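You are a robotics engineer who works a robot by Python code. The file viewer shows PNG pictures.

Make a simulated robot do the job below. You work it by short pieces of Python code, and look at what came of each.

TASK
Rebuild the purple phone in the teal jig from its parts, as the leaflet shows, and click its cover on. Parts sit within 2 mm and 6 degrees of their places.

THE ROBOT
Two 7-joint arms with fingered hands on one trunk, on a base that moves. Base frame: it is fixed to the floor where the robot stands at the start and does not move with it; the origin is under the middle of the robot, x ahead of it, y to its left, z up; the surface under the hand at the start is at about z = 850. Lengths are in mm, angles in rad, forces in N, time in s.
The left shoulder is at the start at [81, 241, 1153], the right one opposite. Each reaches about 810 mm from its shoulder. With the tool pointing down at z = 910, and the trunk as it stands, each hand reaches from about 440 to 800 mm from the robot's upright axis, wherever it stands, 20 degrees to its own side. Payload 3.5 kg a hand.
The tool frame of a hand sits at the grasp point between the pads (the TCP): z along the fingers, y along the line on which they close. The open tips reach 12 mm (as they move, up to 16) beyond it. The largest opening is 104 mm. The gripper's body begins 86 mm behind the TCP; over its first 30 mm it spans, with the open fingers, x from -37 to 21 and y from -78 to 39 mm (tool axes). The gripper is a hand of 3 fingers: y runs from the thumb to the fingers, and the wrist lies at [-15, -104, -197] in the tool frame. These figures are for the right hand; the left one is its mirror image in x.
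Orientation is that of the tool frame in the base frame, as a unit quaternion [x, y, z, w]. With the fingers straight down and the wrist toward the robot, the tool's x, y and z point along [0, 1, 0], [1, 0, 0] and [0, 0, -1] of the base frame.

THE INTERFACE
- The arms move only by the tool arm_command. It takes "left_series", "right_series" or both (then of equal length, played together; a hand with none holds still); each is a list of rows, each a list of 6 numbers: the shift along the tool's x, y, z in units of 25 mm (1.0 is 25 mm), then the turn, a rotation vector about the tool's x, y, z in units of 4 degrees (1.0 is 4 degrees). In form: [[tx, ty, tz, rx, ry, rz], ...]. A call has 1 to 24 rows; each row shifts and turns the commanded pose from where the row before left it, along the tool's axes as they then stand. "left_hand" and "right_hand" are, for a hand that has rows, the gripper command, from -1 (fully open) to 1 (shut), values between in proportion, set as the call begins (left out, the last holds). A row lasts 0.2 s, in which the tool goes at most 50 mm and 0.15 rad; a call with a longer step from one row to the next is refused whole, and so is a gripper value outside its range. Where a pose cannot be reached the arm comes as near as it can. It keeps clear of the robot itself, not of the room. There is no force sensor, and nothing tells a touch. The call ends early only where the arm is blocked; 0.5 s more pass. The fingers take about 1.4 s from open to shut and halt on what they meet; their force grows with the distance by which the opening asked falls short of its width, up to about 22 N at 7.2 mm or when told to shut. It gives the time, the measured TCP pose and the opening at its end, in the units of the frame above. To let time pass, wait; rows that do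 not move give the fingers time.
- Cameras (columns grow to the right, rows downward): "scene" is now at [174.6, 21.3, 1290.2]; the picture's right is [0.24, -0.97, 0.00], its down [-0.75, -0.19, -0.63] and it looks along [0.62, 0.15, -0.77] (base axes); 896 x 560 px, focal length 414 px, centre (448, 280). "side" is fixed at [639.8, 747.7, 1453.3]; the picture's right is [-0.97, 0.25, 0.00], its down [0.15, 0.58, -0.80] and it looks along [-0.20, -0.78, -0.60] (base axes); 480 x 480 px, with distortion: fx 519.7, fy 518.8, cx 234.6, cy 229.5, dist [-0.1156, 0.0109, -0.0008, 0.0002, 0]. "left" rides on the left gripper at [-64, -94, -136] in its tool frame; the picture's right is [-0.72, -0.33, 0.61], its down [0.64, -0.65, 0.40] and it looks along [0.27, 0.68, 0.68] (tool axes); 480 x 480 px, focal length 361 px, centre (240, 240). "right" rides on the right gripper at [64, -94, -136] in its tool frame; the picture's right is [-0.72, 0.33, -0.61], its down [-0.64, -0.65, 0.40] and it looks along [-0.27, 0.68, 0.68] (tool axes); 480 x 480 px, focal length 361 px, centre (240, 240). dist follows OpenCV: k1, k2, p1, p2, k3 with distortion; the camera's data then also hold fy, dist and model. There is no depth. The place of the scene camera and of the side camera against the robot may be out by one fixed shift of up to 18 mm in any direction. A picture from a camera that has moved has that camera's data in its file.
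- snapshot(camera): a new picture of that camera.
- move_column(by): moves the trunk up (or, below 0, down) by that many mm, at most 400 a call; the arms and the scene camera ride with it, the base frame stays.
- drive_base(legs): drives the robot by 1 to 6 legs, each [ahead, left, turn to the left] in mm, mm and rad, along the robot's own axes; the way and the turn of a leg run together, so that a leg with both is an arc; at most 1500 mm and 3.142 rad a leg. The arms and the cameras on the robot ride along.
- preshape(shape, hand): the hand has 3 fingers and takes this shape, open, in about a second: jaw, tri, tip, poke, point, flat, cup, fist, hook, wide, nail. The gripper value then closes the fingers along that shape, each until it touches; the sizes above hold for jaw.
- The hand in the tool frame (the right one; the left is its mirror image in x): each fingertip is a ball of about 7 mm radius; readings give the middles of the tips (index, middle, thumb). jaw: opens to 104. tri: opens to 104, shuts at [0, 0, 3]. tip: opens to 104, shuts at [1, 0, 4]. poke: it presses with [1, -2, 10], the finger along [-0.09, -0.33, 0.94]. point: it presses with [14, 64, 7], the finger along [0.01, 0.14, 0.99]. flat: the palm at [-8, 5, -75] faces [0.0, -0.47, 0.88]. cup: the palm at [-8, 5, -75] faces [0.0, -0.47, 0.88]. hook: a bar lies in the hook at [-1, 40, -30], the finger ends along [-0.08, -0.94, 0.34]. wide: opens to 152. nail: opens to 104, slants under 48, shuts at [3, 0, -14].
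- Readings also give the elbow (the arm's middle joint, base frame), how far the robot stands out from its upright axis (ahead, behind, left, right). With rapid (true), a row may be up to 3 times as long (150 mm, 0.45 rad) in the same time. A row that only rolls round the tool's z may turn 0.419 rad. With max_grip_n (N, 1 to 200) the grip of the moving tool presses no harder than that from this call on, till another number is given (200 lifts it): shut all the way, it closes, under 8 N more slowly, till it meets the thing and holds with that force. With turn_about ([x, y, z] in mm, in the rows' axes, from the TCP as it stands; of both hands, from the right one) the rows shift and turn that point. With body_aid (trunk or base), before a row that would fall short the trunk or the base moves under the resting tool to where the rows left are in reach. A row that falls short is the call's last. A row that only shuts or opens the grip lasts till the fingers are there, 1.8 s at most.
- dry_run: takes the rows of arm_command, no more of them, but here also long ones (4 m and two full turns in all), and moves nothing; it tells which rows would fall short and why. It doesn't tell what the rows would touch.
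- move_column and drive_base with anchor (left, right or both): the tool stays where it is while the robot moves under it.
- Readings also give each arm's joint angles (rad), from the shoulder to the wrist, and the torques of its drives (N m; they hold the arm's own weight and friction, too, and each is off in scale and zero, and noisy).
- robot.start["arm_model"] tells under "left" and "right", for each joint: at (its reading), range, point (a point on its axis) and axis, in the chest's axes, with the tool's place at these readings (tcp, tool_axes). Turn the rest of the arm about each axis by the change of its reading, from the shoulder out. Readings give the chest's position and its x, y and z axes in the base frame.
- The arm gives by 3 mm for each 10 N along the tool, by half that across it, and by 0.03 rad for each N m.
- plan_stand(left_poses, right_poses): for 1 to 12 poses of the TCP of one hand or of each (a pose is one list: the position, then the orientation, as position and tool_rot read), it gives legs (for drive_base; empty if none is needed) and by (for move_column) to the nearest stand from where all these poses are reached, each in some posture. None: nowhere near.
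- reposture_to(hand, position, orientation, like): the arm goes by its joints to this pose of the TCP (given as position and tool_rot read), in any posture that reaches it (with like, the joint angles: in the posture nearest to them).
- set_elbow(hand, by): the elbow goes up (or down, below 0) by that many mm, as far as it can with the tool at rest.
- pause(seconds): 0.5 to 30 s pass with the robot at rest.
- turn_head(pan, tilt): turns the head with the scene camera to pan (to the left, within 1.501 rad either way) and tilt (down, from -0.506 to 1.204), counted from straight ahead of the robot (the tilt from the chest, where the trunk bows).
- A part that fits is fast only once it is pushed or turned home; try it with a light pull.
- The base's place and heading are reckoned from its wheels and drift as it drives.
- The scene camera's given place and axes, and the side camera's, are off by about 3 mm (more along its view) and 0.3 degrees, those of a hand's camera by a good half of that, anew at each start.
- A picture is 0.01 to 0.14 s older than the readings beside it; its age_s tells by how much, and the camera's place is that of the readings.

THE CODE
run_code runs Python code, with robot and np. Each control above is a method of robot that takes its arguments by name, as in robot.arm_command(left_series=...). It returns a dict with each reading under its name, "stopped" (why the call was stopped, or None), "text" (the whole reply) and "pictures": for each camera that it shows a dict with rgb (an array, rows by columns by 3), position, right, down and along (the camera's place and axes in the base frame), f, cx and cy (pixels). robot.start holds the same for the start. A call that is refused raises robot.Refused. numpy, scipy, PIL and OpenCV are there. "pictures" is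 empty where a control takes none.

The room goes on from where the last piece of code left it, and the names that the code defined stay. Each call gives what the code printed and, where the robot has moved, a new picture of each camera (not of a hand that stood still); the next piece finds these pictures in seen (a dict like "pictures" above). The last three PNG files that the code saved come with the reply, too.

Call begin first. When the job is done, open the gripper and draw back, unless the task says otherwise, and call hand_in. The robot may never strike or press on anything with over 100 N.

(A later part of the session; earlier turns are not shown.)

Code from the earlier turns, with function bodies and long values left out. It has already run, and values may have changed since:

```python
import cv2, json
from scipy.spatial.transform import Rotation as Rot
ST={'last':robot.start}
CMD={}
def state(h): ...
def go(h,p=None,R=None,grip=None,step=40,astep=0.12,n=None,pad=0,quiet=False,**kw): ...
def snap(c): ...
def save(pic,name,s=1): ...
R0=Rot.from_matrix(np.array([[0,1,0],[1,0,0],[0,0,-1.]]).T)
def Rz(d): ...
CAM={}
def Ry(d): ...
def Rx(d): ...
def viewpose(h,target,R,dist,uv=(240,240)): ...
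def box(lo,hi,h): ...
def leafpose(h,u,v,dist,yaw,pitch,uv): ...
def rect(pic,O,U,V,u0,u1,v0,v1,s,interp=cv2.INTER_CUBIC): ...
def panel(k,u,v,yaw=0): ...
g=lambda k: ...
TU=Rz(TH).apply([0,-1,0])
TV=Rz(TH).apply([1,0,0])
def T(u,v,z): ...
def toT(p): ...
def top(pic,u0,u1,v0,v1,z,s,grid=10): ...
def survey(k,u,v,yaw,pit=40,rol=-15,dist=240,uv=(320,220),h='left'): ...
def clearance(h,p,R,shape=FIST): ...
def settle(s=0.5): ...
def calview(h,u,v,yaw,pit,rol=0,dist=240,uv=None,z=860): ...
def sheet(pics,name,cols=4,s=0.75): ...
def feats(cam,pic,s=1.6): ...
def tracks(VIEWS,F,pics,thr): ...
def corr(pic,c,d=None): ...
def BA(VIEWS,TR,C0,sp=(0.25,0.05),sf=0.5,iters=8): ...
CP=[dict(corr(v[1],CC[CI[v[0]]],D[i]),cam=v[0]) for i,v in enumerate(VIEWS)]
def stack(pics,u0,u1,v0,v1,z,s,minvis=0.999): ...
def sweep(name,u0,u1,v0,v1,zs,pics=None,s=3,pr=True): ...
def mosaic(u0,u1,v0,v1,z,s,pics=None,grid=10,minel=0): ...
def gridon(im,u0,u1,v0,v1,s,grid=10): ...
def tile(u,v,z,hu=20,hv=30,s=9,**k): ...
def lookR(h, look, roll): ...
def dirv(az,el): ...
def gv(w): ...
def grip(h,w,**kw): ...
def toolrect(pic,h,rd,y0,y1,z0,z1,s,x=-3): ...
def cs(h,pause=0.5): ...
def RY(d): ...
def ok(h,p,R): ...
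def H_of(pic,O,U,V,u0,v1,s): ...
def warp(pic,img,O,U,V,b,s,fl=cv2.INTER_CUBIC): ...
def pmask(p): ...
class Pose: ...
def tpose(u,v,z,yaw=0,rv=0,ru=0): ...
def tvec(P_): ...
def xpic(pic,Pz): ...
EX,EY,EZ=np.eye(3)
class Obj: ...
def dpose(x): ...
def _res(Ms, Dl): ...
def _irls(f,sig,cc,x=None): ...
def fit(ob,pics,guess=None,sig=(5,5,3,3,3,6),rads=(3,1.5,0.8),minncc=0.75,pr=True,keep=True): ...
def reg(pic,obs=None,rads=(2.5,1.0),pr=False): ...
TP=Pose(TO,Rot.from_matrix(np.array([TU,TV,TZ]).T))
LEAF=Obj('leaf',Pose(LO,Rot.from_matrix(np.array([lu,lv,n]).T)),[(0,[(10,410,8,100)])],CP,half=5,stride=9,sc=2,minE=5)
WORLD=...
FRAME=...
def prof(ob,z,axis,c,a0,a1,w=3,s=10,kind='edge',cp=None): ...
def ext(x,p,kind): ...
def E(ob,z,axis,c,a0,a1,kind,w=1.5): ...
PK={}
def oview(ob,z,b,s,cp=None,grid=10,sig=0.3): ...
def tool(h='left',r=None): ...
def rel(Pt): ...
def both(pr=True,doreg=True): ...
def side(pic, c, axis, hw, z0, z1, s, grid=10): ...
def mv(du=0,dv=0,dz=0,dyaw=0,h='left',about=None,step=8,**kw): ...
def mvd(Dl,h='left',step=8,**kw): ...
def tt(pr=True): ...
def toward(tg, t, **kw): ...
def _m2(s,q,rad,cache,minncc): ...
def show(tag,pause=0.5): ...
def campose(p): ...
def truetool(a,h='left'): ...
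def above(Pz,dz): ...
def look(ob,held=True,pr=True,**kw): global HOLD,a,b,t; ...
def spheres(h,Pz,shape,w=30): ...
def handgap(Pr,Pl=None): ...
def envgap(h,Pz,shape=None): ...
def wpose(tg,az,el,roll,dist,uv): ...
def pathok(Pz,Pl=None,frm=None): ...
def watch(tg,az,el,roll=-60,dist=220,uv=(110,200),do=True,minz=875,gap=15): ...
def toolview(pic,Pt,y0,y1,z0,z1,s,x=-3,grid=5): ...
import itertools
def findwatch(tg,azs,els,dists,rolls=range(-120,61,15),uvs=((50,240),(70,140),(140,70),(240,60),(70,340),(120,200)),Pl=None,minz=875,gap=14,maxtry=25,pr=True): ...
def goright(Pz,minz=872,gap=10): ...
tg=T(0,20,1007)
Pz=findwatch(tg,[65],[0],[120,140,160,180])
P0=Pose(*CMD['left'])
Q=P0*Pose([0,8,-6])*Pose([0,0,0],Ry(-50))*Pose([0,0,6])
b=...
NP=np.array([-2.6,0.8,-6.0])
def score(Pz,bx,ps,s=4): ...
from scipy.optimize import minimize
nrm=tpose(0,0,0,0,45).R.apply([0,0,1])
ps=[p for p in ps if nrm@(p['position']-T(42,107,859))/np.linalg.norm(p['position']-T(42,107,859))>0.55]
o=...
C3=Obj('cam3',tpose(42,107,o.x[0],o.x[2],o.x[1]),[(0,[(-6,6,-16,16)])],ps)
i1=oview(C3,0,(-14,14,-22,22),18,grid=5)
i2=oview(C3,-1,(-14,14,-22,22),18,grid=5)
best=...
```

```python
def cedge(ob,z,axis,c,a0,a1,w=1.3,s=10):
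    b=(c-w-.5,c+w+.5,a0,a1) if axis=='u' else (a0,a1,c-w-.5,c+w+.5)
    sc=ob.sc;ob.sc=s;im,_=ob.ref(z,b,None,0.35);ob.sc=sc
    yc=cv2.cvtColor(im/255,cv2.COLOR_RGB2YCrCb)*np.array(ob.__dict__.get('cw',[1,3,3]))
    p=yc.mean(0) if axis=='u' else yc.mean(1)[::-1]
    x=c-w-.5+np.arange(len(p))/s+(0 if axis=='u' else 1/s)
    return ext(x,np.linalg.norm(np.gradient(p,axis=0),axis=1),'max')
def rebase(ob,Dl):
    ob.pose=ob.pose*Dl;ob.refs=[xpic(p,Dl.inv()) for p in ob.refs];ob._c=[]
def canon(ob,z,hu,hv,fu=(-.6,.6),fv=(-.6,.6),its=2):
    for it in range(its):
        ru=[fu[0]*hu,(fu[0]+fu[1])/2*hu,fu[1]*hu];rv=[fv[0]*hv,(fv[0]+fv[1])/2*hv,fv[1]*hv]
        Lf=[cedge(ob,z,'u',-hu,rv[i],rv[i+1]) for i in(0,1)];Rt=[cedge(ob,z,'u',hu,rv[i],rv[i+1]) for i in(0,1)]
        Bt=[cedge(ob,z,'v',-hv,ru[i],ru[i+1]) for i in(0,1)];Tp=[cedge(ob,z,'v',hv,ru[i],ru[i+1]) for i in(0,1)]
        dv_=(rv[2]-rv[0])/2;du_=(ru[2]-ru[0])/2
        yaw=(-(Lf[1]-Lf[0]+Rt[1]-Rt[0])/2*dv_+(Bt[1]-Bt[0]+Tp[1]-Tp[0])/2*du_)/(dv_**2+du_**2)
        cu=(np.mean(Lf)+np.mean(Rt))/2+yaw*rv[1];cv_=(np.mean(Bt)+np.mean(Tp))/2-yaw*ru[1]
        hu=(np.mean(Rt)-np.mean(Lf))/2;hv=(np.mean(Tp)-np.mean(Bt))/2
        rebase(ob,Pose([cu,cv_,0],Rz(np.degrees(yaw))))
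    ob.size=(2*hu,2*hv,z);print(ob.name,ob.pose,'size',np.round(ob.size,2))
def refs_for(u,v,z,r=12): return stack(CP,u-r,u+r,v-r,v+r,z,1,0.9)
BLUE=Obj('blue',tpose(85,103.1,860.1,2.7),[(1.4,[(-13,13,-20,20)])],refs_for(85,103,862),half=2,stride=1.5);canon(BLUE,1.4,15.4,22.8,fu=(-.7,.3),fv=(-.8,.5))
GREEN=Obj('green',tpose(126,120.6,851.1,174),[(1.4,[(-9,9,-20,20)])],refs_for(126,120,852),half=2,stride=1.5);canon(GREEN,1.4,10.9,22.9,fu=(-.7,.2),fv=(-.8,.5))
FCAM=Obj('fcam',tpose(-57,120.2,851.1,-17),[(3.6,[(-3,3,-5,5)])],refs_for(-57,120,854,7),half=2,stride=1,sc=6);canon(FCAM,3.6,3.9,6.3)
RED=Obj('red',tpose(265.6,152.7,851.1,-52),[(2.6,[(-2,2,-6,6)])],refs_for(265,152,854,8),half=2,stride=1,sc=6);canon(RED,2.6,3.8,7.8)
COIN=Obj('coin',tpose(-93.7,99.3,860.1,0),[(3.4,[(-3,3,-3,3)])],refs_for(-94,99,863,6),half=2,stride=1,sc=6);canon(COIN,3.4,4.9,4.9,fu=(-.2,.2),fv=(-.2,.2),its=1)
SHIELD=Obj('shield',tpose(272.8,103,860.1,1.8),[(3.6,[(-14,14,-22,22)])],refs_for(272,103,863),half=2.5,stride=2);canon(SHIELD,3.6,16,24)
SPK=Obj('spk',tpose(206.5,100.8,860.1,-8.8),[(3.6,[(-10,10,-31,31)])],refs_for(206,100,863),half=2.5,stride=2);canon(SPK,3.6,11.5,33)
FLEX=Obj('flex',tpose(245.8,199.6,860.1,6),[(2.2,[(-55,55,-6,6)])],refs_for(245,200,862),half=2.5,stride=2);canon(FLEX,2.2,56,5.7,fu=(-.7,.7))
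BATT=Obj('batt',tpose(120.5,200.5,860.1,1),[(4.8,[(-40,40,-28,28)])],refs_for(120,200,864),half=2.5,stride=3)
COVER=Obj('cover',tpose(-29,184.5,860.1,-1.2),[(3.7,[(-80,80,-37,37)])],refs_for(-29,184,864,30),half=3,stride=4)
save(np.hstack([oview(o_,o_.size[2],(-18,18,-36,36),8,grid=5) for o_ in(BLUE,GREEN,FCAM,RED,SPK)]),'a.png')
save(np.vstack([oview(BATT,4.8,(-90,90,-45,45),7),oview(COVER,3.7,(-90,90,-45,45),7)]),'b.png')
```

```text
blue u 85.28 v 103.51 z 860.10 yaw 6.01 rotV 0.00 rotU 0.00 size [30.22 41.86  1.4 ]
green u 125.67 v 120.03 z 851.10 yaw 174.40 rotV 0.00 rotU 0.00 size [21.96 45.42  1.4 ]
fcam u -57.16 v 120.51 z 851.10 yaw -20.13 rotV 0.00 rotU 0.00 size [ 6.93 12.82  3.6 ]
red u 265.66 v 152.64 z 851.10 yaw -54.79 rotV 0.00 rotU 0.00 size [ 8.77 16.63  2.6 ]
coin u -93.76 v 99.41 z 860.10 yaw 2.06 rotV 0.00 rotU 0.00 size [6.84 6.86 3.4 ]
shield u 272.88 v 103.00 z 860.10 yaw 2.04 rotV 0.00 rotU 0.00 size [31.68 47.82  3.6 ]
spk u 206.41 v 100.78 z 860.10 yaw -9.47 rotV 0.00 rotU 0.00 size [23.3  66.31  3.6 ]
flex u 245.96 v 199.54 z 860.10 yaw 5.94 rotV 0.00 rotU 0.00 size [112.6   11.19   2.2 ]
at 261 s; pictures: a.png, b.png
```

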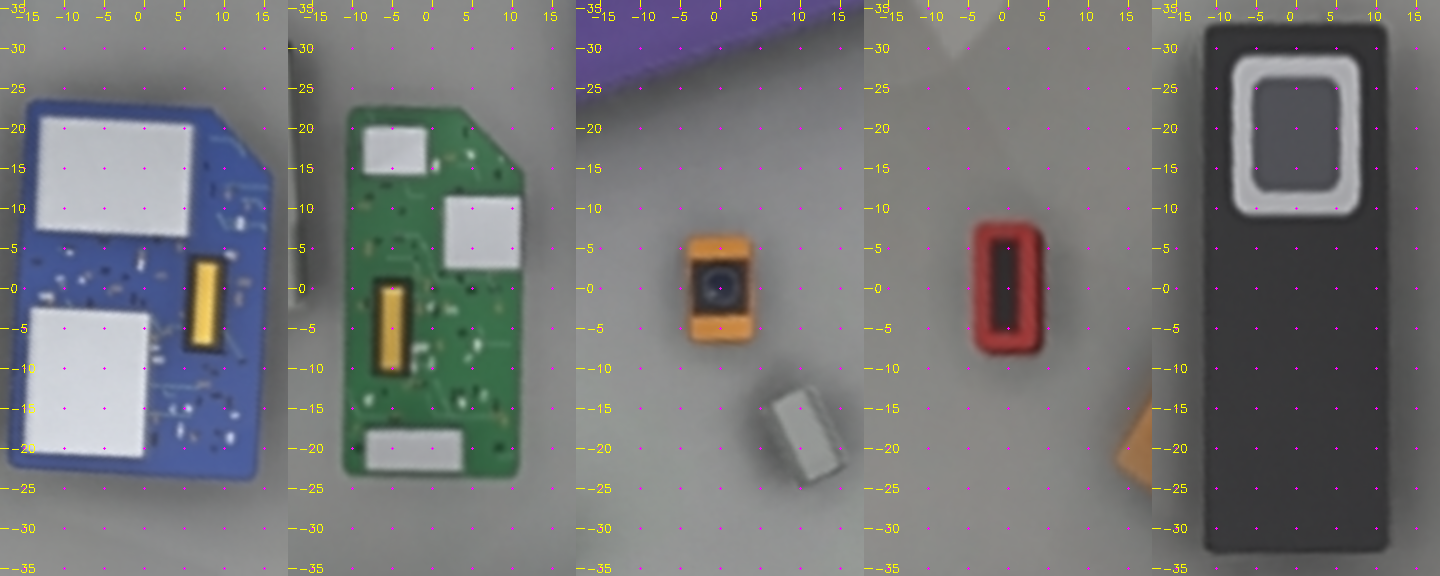

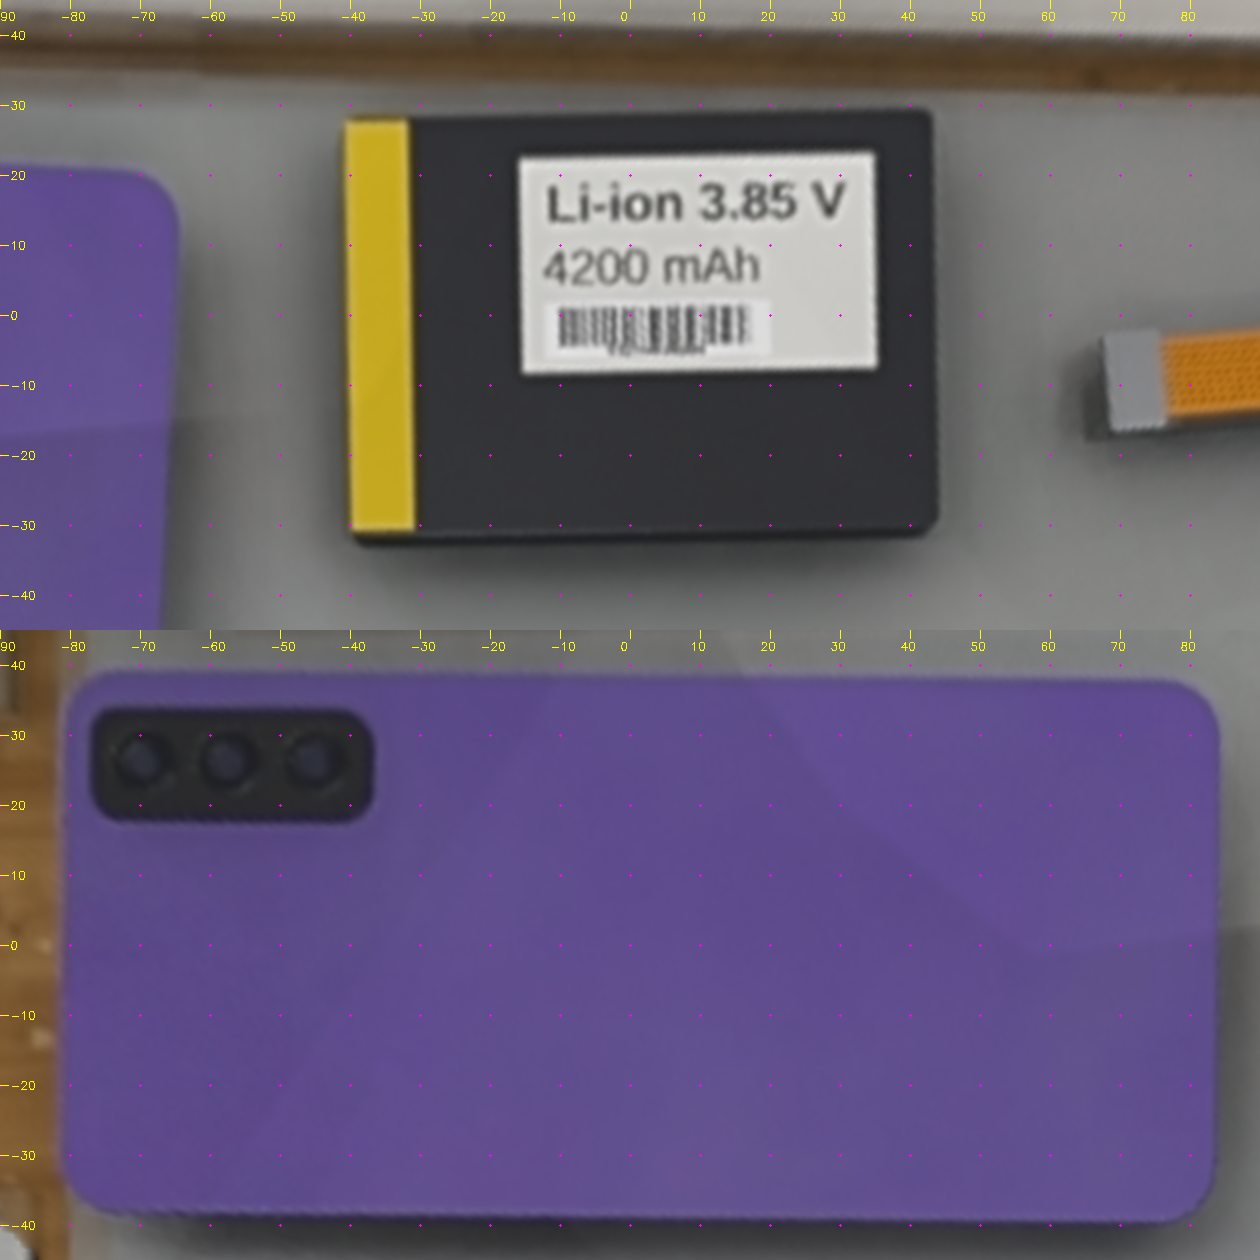

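```python
def setpose(ob,Pz): rebase(ob,ob.pose.inv()*Pz)
_ce=cedge
def cedge(ob,z,axis,c,a0,a1,w=None,s=10): return _ce(ob,z,axis,c,a0,a1,w or ob.__dict__.get('ew',1.3),s)
setpose(BLUE,tpose(85,103.1,860.1,2.7));BLUE.ew=0.3;canon(BLUE,1.4,15.4,22.8,fu=(-.7,.4),fv=(-.8,.5))
setpose(GREEN,tpose(125.7,120.3,851.1,174));GREEN.ew=0.3;canon(GREEN,1.4,10.9,22.9,fu=(-.7,.2),fv=(-.9,0))
FCAM.cw=[0.1,3,3];FCAM.ew=0.5;canon(FCAM,3.6,3.9,6.4,fv=(-.85,.85),its=1)
setpose(COIN,tpose(-93.7,99.35,860.1,0));COIN.size=(9.8,9.8,3.4)
setpose(BATT,tpose(122.0,199.4,860.1,1.8));canon(BATT,4.8,42,29.8)
setpose(COVER,tpose(-27.8,184.4,860.1,-1.7));canon(COVER,3.7,82.4,38.6,fu=(-.4,.8))
rebase(C3,Pose([0,-0.35,-5.5]));C3.setlayers([(5.5,[(-5,5,-16,16)])]);C3.size=(14.6,35.8,5.5)
def own(ob,b,zs,s=4):
    sc=[]
    ps=[p for p in ob.refs if (warp(p,p['mask'],EZ*np.mean(zs),EX,EY,b,1,cv2.INTER_NEAREST)>0).all()]
    for z in zs: sc.append(score(Pose([0,0,z]),b,ps,s))
    return round(zs[int(np.argmax(sc))],2),round(max(sc),2),len(ps)
zs=np.arange(-1,7,0.1)
print('blue board',own(BLUE,(3,14,-21,-10),zs),own(BLUE,(-14,3,-1,5),zs),'can',own(BLUE,(-15,-10,-20,-5),zs),'con',own(BLUE,(5,11,-6,2),zs))
print('green board',own(GREEN,(0,10,-16,0),zs),'con',own(GREEN,(-8,-2,-9,-1),zs),'usb',own(GREEN,(0,6,3,14),zs))
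print('fcam',own(FCAM,(-3,3,-5,5),zs),'red',own(RED,(-3,3,-7,7),zs),'coin',own(COIN,(-4,4,-4,4),zs))
print('batt',own(BATT,(-15,35,-8,24),zs),'shield',own(SHIELD,(-14,14,-22,22),zs),'spk',own(SPK,(-10,10,7,31),zs),'flexband',own(FLEX,(-40,40,-4,4),zs),'flexcon',own(FLEX,(-52,-44,-4,4),zs),'island',own(COVER,(-78,-36,16,36),zs))
save(np.hstack([oview(o_,o_.size[2],(-17,17,-25,25),8.4,grid=5) for o_ in(BLUE,GREEN,FCAM,COIN,C3)]),'a.png')
```

```text
blue u 84.89 v 103.26 z 860.10 yaw 2.87 rotV 0.00 rotU 0.00 size [31.16 46.3   1.4 ]
green u 125.48 v 120.09 z 851.10 yaw 173.39 rotV 0.00 rotU 0.00 size [22.18 45.39  1.4 ]
fcam u -57.19 v 120.36 z 851.10 yaw -19.69 rotV 0.00 rotU 0.00 size [ 8.57 13.13  3.6 ]
batt u 122.20 v 199.04 z 860.10 yaw 0.85 rotV 0.00 rotU 0.00 size [84.05 60.8   4.8 ]
cover u -27.83 v 184.43 z 860.10 yaw -1.87 rotV 0.00 rotU 0.00 size [165.31  77.54   3.7 ]
blue board (np.float64(1.9), np.float32(0.85), 15) (np.float64(1.9), np.float32(0.83), 16) can (np.float64(2.9), np.float32(0.78), 16) con (np.float64(3.3), np.float32(0.95), 17)
green board (np.float64(1.8), np.float32(0.89), 13) con (np.float64(3.1), np.float32(0.94), 14) usb (np.float64(3.4), np.float32(0.98), 14)
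fcam (np.float64(3.7), np.float32(0.96), 13) red (np.float64(3.8), np.float32(0.98), 13) coin (np.float64(3.7), np.float32(0.92), 13)
batt (np.float64(5.0), np.float32(0.96), 8) shield (np.float64(3.7), np.float32(0.98), 10) spk (np.float64(3.7), np.float32(0.98), 12) flexband (np.float64(4.5), np.float32(0.42), 6) flexcon (np.float64(2.9), np.float32(0.69), 10) island (np.float64(5.5), np.float32(0.95), 3)
at 261 s; pictures: a.png
```

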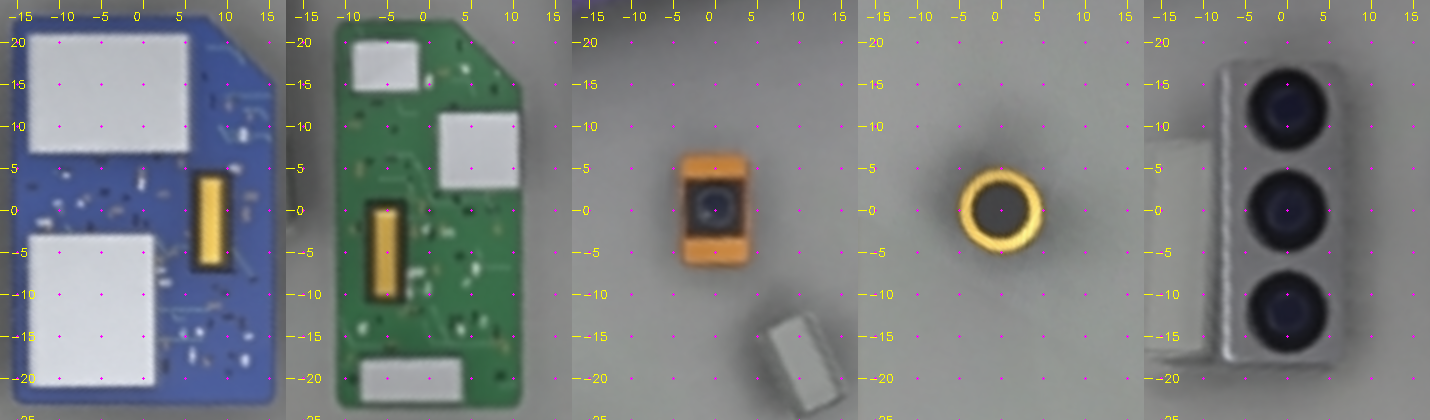

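```python
BLUE.setlayers([(1.9,[(3.5,13,-21,-10),(-13,3,-0.5,4.5),(13,13,-9,12),(8,12,8,14)]),(3.0,[(-13,1,-21,-20),(-13,-13,-20,-3),(1,1,-20,-3),(-13,1,-3,-3),(-13,5,7,7),(-13,5,21,21),(-13,-13,7,21),(5.5,5.5,7,21)]),(3.3,[(7,9,-6,4)])]);BLUE._c=[]
GREEN.setlayers([(1.8,[(0,9,-16,0),(-9,-1,4,12),(-9,-1,-15,-14),(2,5,15,19)]),(3.1,[(-6,-4,-10,0)]),(3.4,[(1,10,2.5,2.5),(1,10,11.5,11.5),(1,1,3,11)]),(2.8,[(-9,-1,14,20),(-8,4,-22,-18)])]);GREEN._c=[]
FCAM.setlayers([(3.7,[(-2,2,-4,4)])]);RED.setlayers([(3.8,[(-2,2,-6,6)])]);COIN.setlayers([(3.7,[(-3,3,-3,3)])])
go('right',CMD['right'][0]+150*TU,quiet=True)
go('right',T(260,20,1010),Rz(40)*R0,quiet=True)
def nailpose(u,v,z,yaw,R=None):
    R=RY(yaw) if R is None else R
    return Pose(T(u,v,z)-R.apply(NP),R)
def npos(t): return np.r_[toT(t(NP)),rel(t)[3:]]
def gop(Pz,**k): return go('left',Pz.p,Pz.R,quiet=True,**k)
gop(nailpose(85,103,920,-87.1))
grip('left',34)
gop(nailpose(84.9,103.3,873,-87.1),step=15)
PKP=nailpose(84.9,103.3,860.2,-87.1)
Pz=findwatch(T(85,103,862),[10,25,40],[15,25,35],[170,200,230],Pl=[PKP,above(PKP,25)],minz=882)
```

```text
view (25, 15, -120, 200, (70, 340)) [ 57.69  64.53 922.4 ] gap 18
at 269 s; pictures: scene, right, left, side
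```

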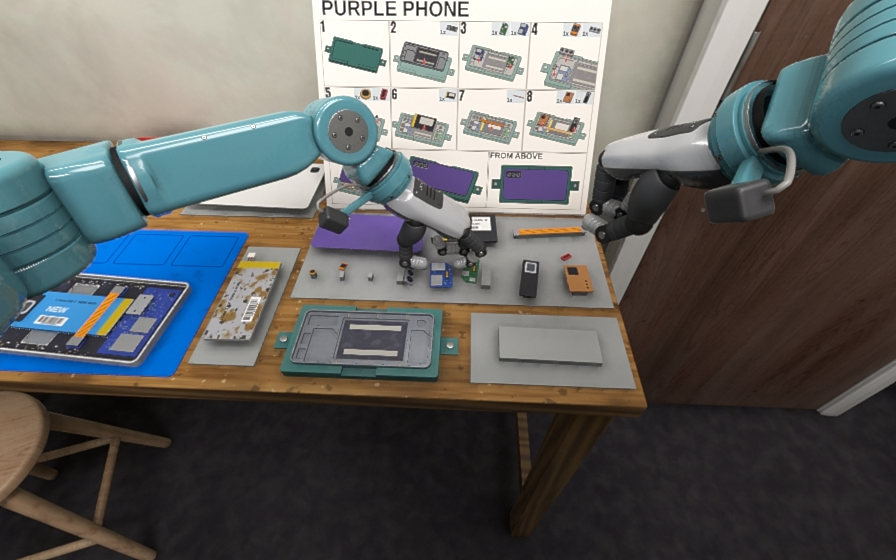

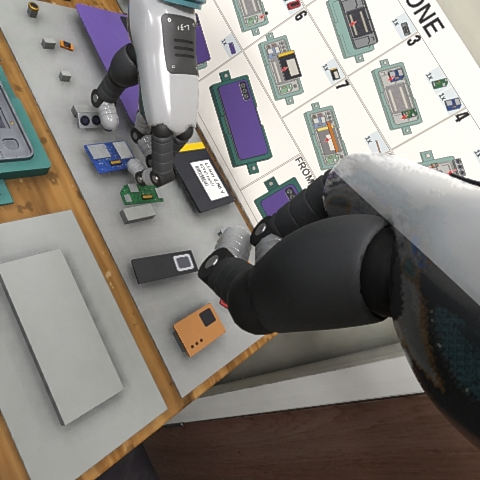

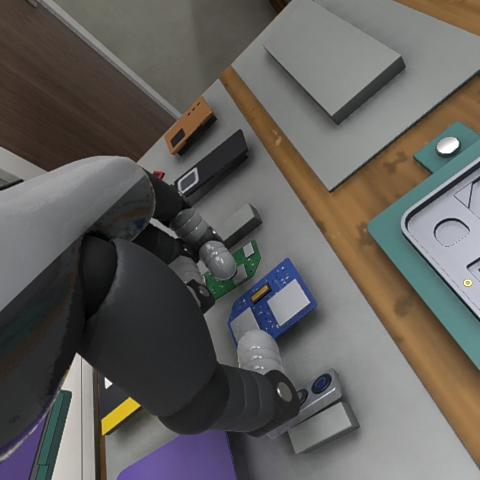

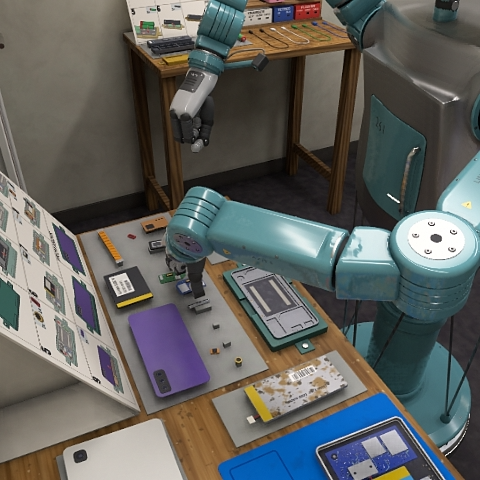

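```python
STATIC=[WORLD,LEAF,FRAME]
goright(Pz)
a,b=both();t=truetool(a);print(npos(t),ST['last']['left_fingertips'],ST['last']['right_elbow'])
fit(BLUE,[a,b],keep=False)
save(side(b,(85,103.3),'u',60,848,895,12,5),'a.png')
```

```text
reg left [-0.02  0.59  1.16 -0.08  0.09 -0.  ] n [168, 6, 0] inl 136 med 0.12 sd [0.21 0.22 0.38]
reg right [ 0.97 -0.2   1.18 -0.09 -0.13 -0.07] n [134, 43, 366] inl 487 med 0.09 sd [0.04 0.07 0.11]
[ 84.04 106.42 872.74 -87.24  -0.11  -0.24] [[-2.4, 23.8, -13.8], [9.1, -3.8, -48.3], [-2.3, -24.9, -15.2]] [383.5, -261.7, 1134.4]
blue u 84.74 v 103.11 z 860.46 yaw 2.98 rotV 0.75 rotU 0.31 | n [207, 135] inl 297 med 0.10 sd [0.04 0.04 0.03 0.1  0.15 0.16]
at 272 s; pictures: scene, right, side, a.png
```

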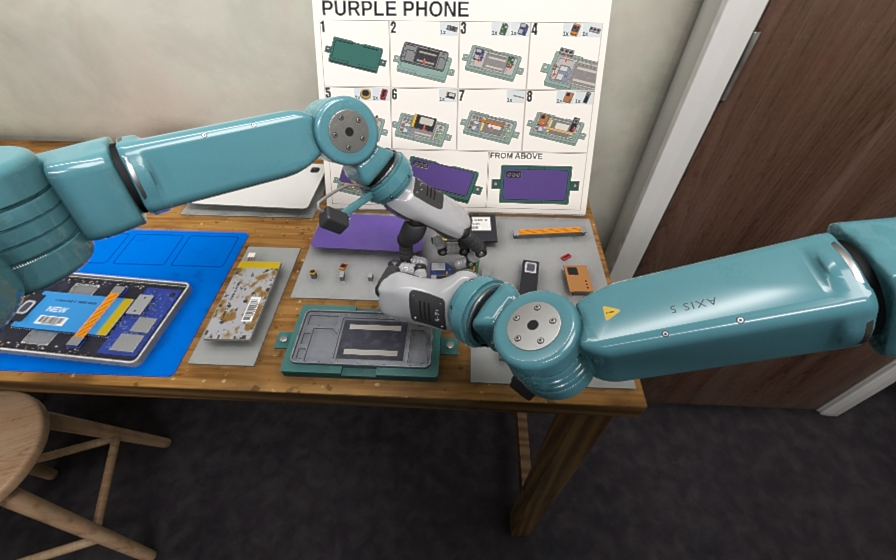

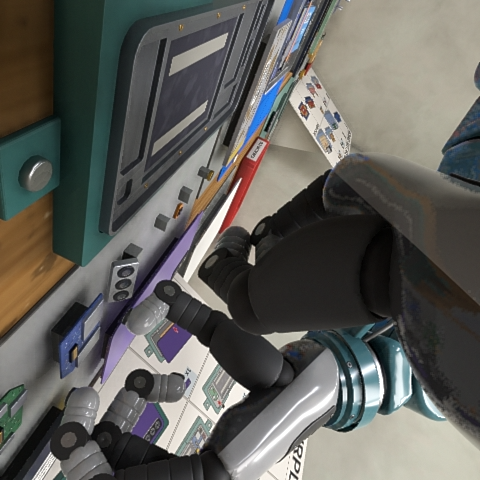

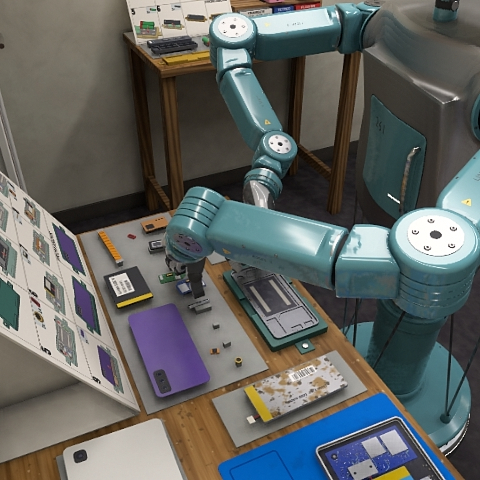

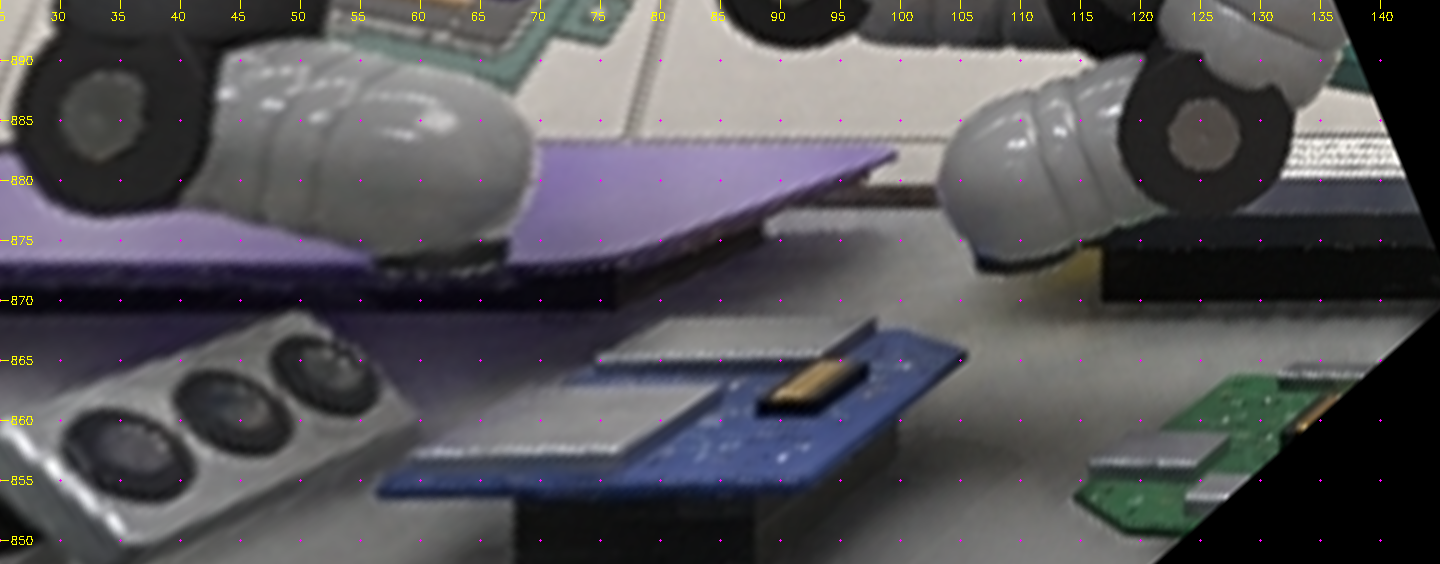

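```python
def tn(pr=True,right=False):
    global a,b,t
    a=reg(cs('left'));t=truetool(a)
    if right:b=reg(cs('right',0))
    if pr:print('nail',npos(t),'cmd',npos(Pose(*CMD['left']))[:3],'w',ST['last']['left_grip_width'])
    return t
def toN(Pz,rot=True,n=None,**k):
    p,R=CMD['left'];Rn=Pz.R*t.R.inv()*R if rot else R
    np_=Pose(p,R)(NP)+Pz(NP)-t(NP)
    return go('left',np_-Rn.apply(NP),Rn,quiet=True,n=n,**{'step':8,'astep':0.05,**k})
toN(above(PKP,5));tn()
toN(PKP,rot=False,n=1);tn(right=True)
fit(BLUE,[a,b],keep=False)
save(side(b,(85,103.3),'u',60,848,885,12,5),'a.png')
```

```text
nail [ 85.03 103.32 865.29 -87.24  -0.18  -0.23] cmd [ 85.76 100.18 865.46] w 33.7
nail [ 85.2  103.34 859.94 -87.25  -0.16  -0.17] cmd [ 85.63 100.15 860.37] w 33.7
blue u 84.48 v 102.97 z 860.31 yaw 3.01 rotV 0.75 rotU -0.12 | n [193, 113] inl 268 med 0.11 sd [0.04 0.05 0.03 0.12 0.16 0.17]
at 275 s; pictures: scene, left, side, a.png
```

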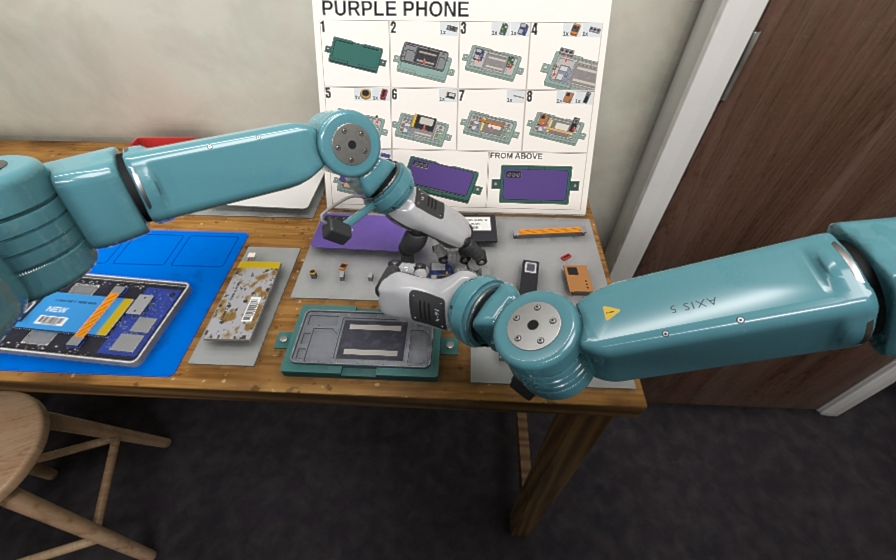

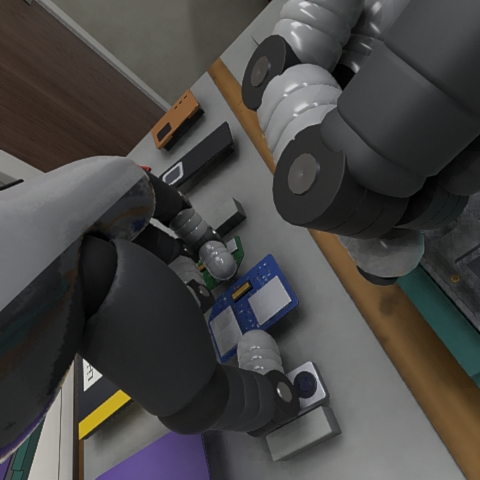

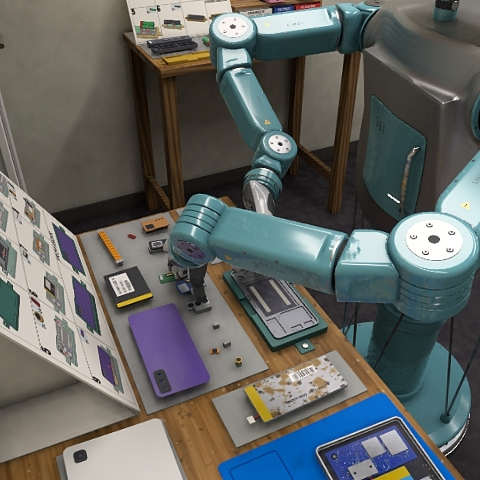

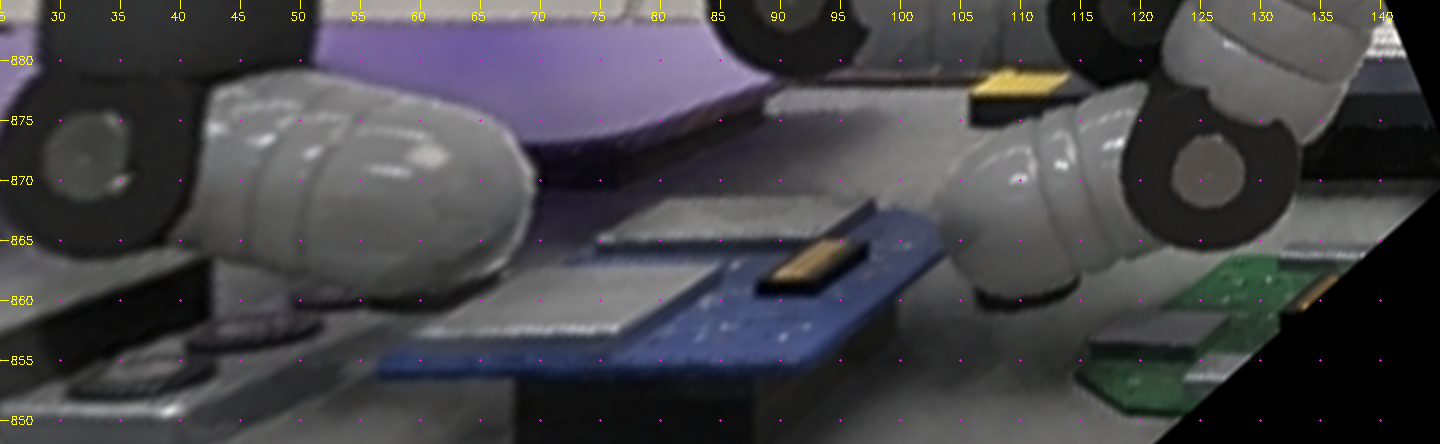

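```python
mv(du=-1.6,dz=0.2,n=1);tn()
grip('left',0,max_grip_n=5);tn(right=True);print(ST['last']['left_fingertips'])
fit(BLUE,[a,b]);HOLD=t.inv()*BLUE.pose
i1=side(b,(85,103.3),'u',60,848,885,12,5)
mv(dz=6,n=2)
look(BLUE);print('in hand',HOLD.p)
save(np.vstack([i1,side(b,(85,103.3),'u',60,848,885,12,5)]),'a.png')
```

```text
nail [ 83.45 103.31 859.79 -87.25  -0.18  -0.18] cmd [ 84.03 100.15 860.57] w 33.7
nail [ 83.46 103.19 860.76 -87.24  -0.14  -0.19] cmd [ 84.03 100.15 860.57] w 25.2
[[-1.7, 20.0, -12.9], [8.8, -3.8, -55.9], [-2.3, -21.6, -15.1]]
blue u 82.67 v 102.64 z 860.49 yaw 2.40 rotV 0.92 rotU 0.44 | n [173, 112] inl 233 med 0.12 sd [0.04 0.05 0.03 0.12 0.18 0.19]
blue u 82.54 v 102.73 z 864.57 yaw 2.51 rotV 1.07 rotU 3.91 | n [171, 122] inl 233 med 0.13 sd [0.04 0.05 0.03 0.14 0.18 0.18]
   tool [ 82.04 105.59 859.59 -87.24   0.4    0.21] cmd [ 83.12 102.72 860.57] w 25.1
in hand [-2.84  0.38 -5.  ]
at 278 s; pictures: scene, left, side, a.png
```

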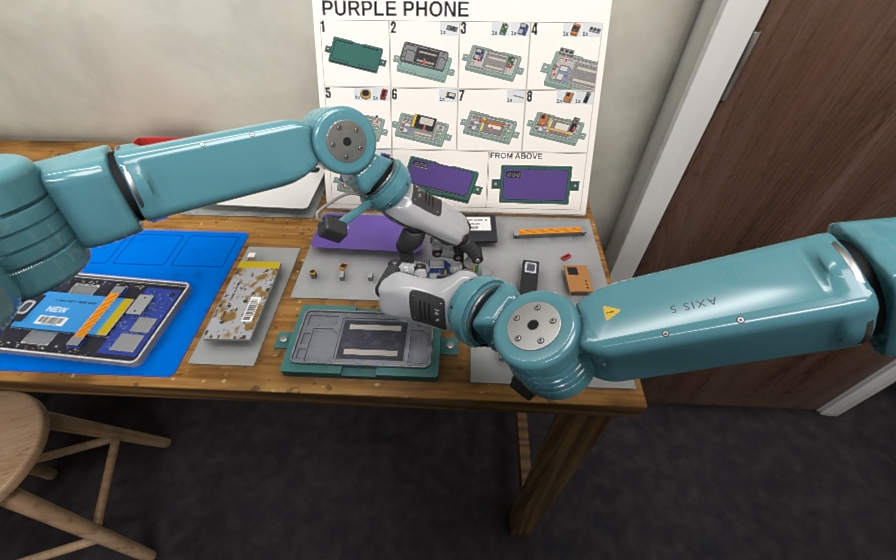

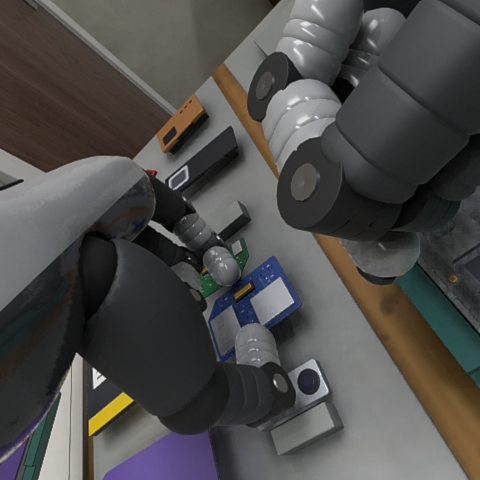

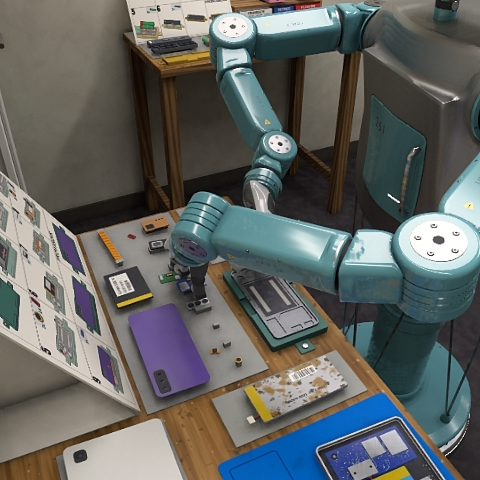

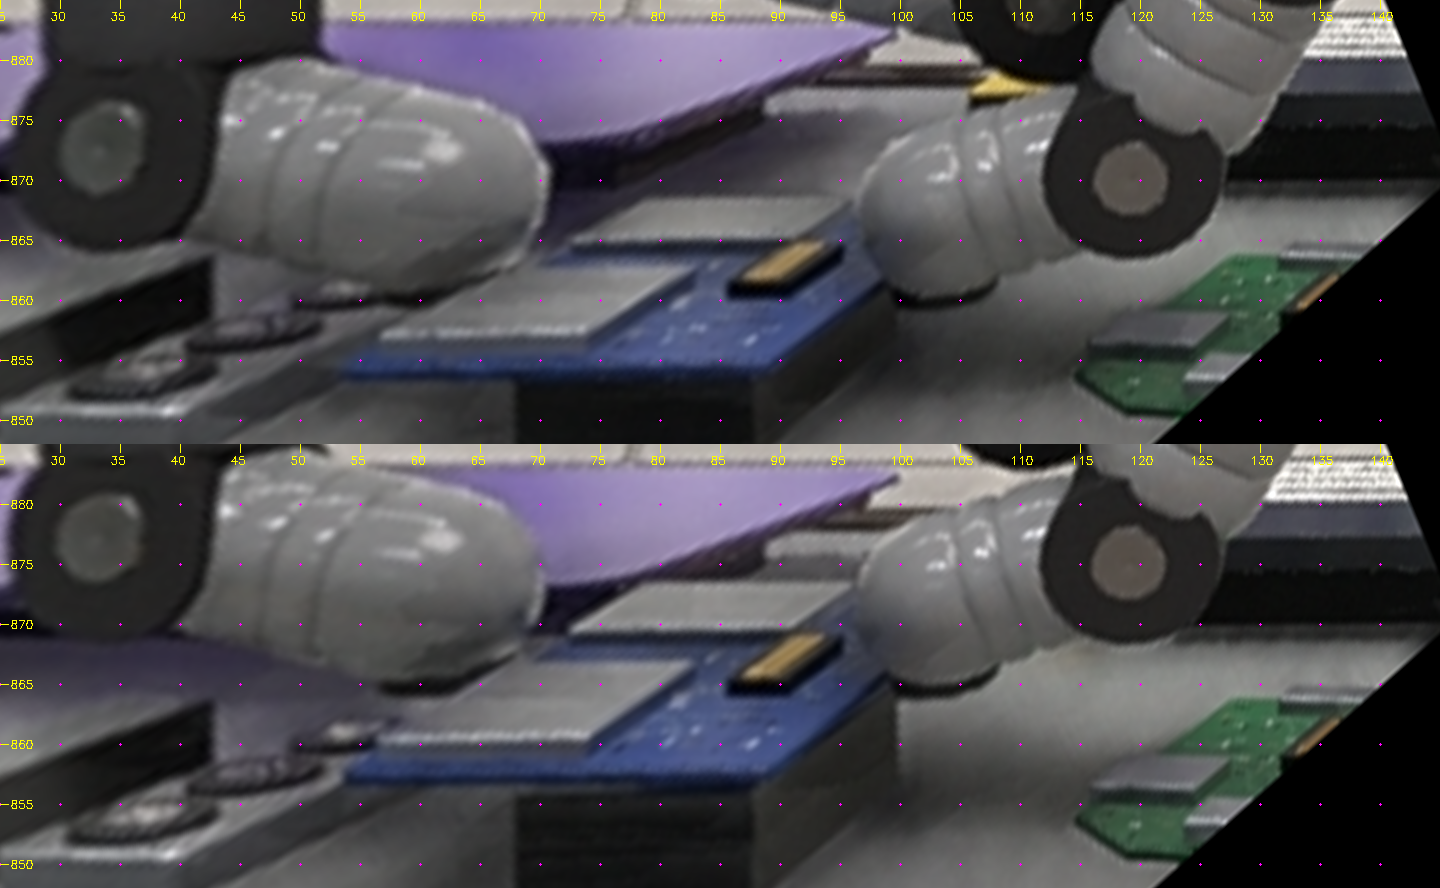

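```python
settle(2)
look(BLUE);print('in hand',HOLD.p,np.degrees((HOLD.R*(RY(-90).inv()*TP.R).inv()).as_rotvec()))
```

```text
blue u 82.66 v 102.77 z 864.64 yaw 2.47 rotV 1.15 rotU 3.99 | n [173, 118] inl 238 med 0.14 sd [0.04 0.05 0.03 0.13 0.19 0.18]
   tool [ 82.13 105.61 859.66 -87.25   0.39   0.2 ] cmd [ 83.12 102.72 860.57] w 25.1
in hand [-2.83  0.41 -5.  ] [1.34 3.61 0.34]
at 281 s; pictures: scene, side
```

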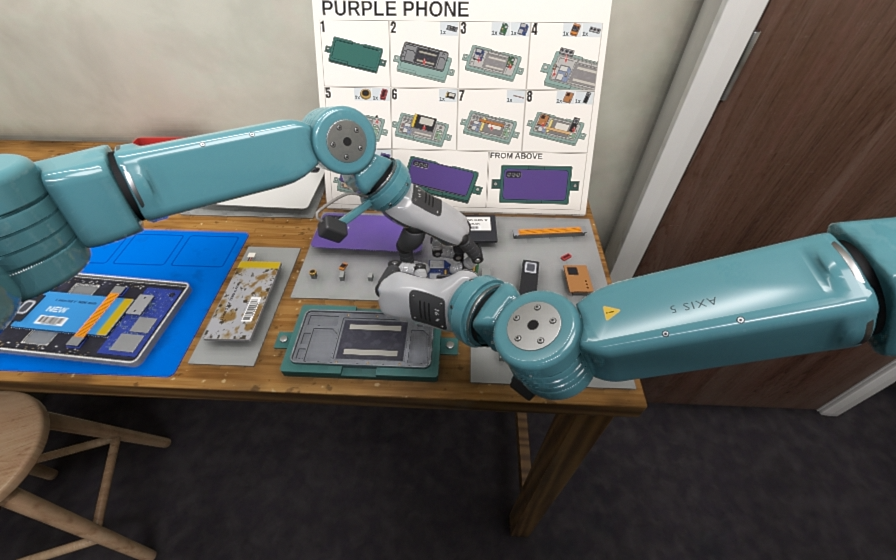

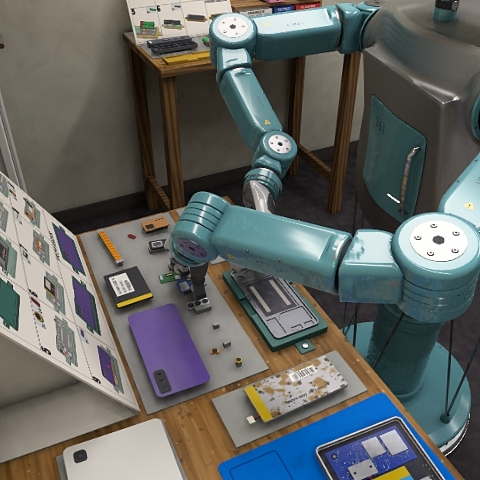

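```python
def parkright():
    p,R=CMD['right'];back=-R.apply(CAM['right'][1][:,2])
    q=Pose(p+back*70+60*TU+[0,0,30],R)
    if ok('right',q.p,q.R)=='ok': go('right',q.p,q.R,quiet=True)
    return goright(Pose(T(250,10,1000),Rz(40)*R0))
parkright()
mv(dz=25,step=6)
def place(k,z,yaw=0): return FRAME.pose*Pose([PK[k][0],PK[k][1],z],Rz(yaw))
def flat(Pz):
    v=tvec(Pz);return tpose(*v[:4])
TG=flat(place('blue',2.3));print(TG)
def carry(TGp,step=15):
    q=TGp*HOLD.inv();toward(q,t,step=step)
tn()
carry(above(TG,32));tn();carry(above(TG,14))
PL=above(TG,4)*HOLD.inv()
Pz=findwatch(TG.p,[40,55,70],[30,20,40],[170,200,230],Pl=[PL,above(PL,25)],minz=885)
goright(Pz)
look(BLUE)
```

```text
u -52.66 v -15.83 z 858.05 yaw 0.03 rotV 0.00 rotU 0.00
nail [ 83.06 103.09 891.15 -87.24   0.32   0.22] cmd [ 84.03 100.15 891.57] w 25.7
nail [-53.51 -15.24 891.66 -89.74  -3.68   1.04] cmd [-51.32 -18.47 891.46] w 25.2
view (40, 20, -120, 200, (70, 340)) [-72.52 -55.96 920.25] gap 22
blue u -52.26 v -16.11 z 871.14 yaw 0.92 rotV -0.71 rotU 5.07 | n [165, 120] inl 251 med 0.13 sd [0.05 0.05 0.04 0.16 0.17 0.22]
   tool [-52.69 -13.27 866.63 -89.27  -3.73   1.52] cmd [-50.75 -16.58 866.66] w 25.2
at 297 s; pictures: scene, right, left, side
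```

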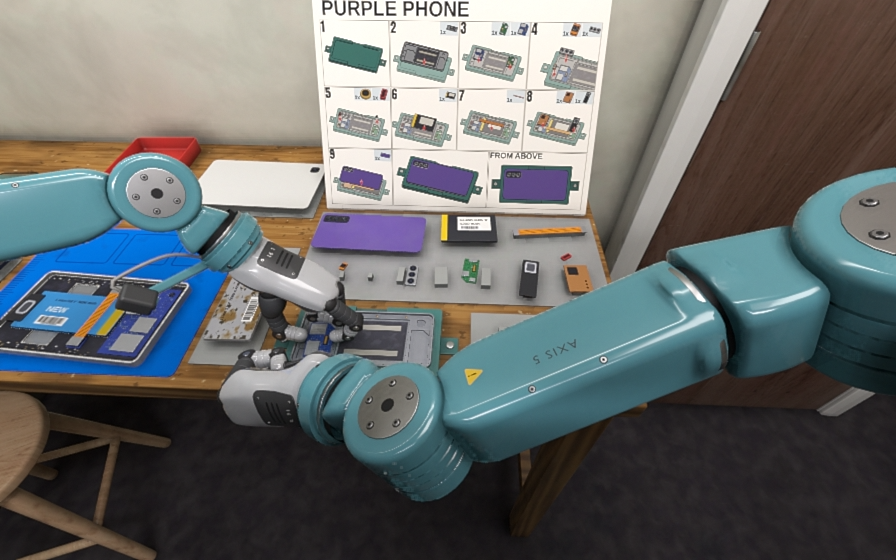

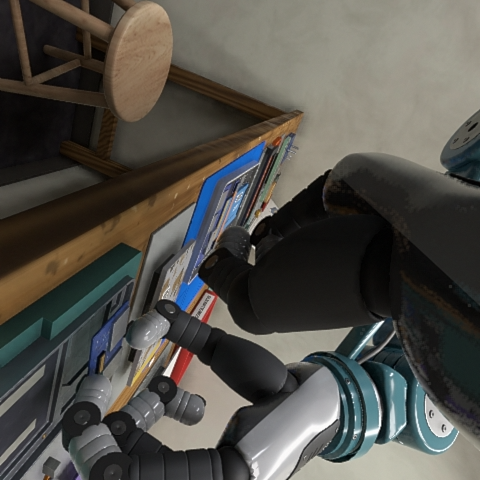

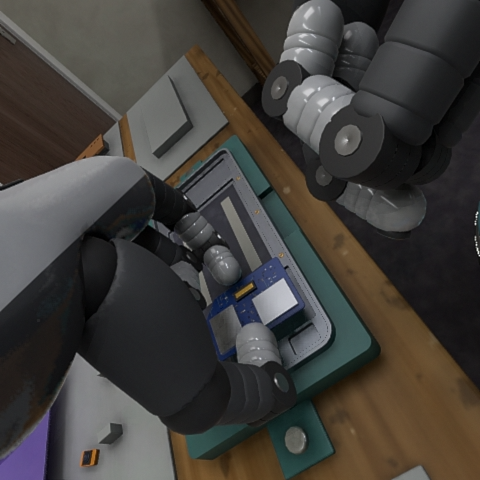

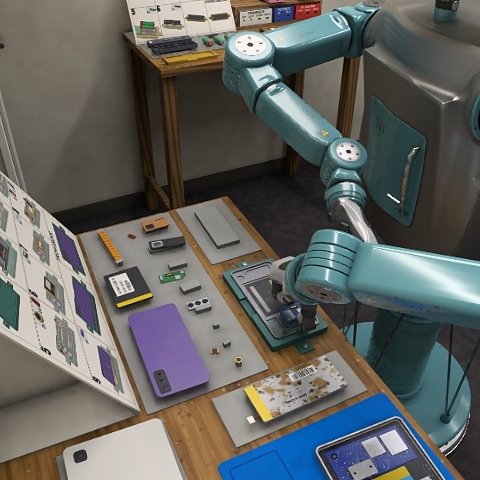

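```python
def adj(ob,TGp,z,tilt=(0,0),n=None,yaw=True):
    # shift the held part to the target's u, v, yaw at height z; tilt: extra turn about v and u
    v=tvec(ob.pose);g=tvec(TGp);dy=((g[3]-v[3]+180)%360-180) if yaw else 0
    c=ob.pose.p;Rd=TP.R*Rot.from_euler('ZYX',[dy,*tilt],degrees=True)*TP.R.inv()
    d=T(g[0],g[1],z)-c;p,R=CMD['left'];off=t.p-c
    return go('left',p+d+Rd.apply(off)-off,Rd*R,quiet=True,step=6,astep=0.05,n=n)
adj(BLUE,TG,865.5,tilt=(2,0));look(BLUE)
def both_top(c,hu,hv,z,s,name='a.png',marks=()):
    ims=[]
    for p in(a,b):
        bx=(c[0]-hu,c[0]+hu,c[1]-hv,c[1]+hv);im=gridon(warp(p,p['rgb'],T(0,0,z),TU,TV,bx,s),*bx,s,5)
        for k in marks:
            q=toT(FRAME.pose([[PK[k][0]+i*PK[k][2]/2,PK[k][1]+j*PK[k][3]/2,0] for i,j in((-1,-1),(1,-1),(1,1),(-1,1))]))
            cv2.polylines(im,[np.round(np.c_[(q[:,0]-bx[0])*s,(bx[3]-q[:,1])*s]).astype(np.int32)],True,(255,0,0),1)
        ims.append(im)
    save(np.hstack(ims),name)
both_top(tvec(TG),35,32,867.4,10,marks=['blue'])
save(side(b,tvec(TG),'u',50,850,885,14,5),'b.png')
```

```text
blue u -52.86 v -15.90 z 865.61 yaw -0.18 rotV 1.44 rotU 5.80 | n [162, 147] inl 268 med 0.14 sd [0.05 0.05 0.04 0.14 0.19 0.2 ]
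   tool [-53.36 -13.04 861.05 -90.15  -3.46  -0.51] cmd [-51.27 -16.29 861.04] w 25.2
at 298 s; pictures: scene, left, side, a.png, b.png
```

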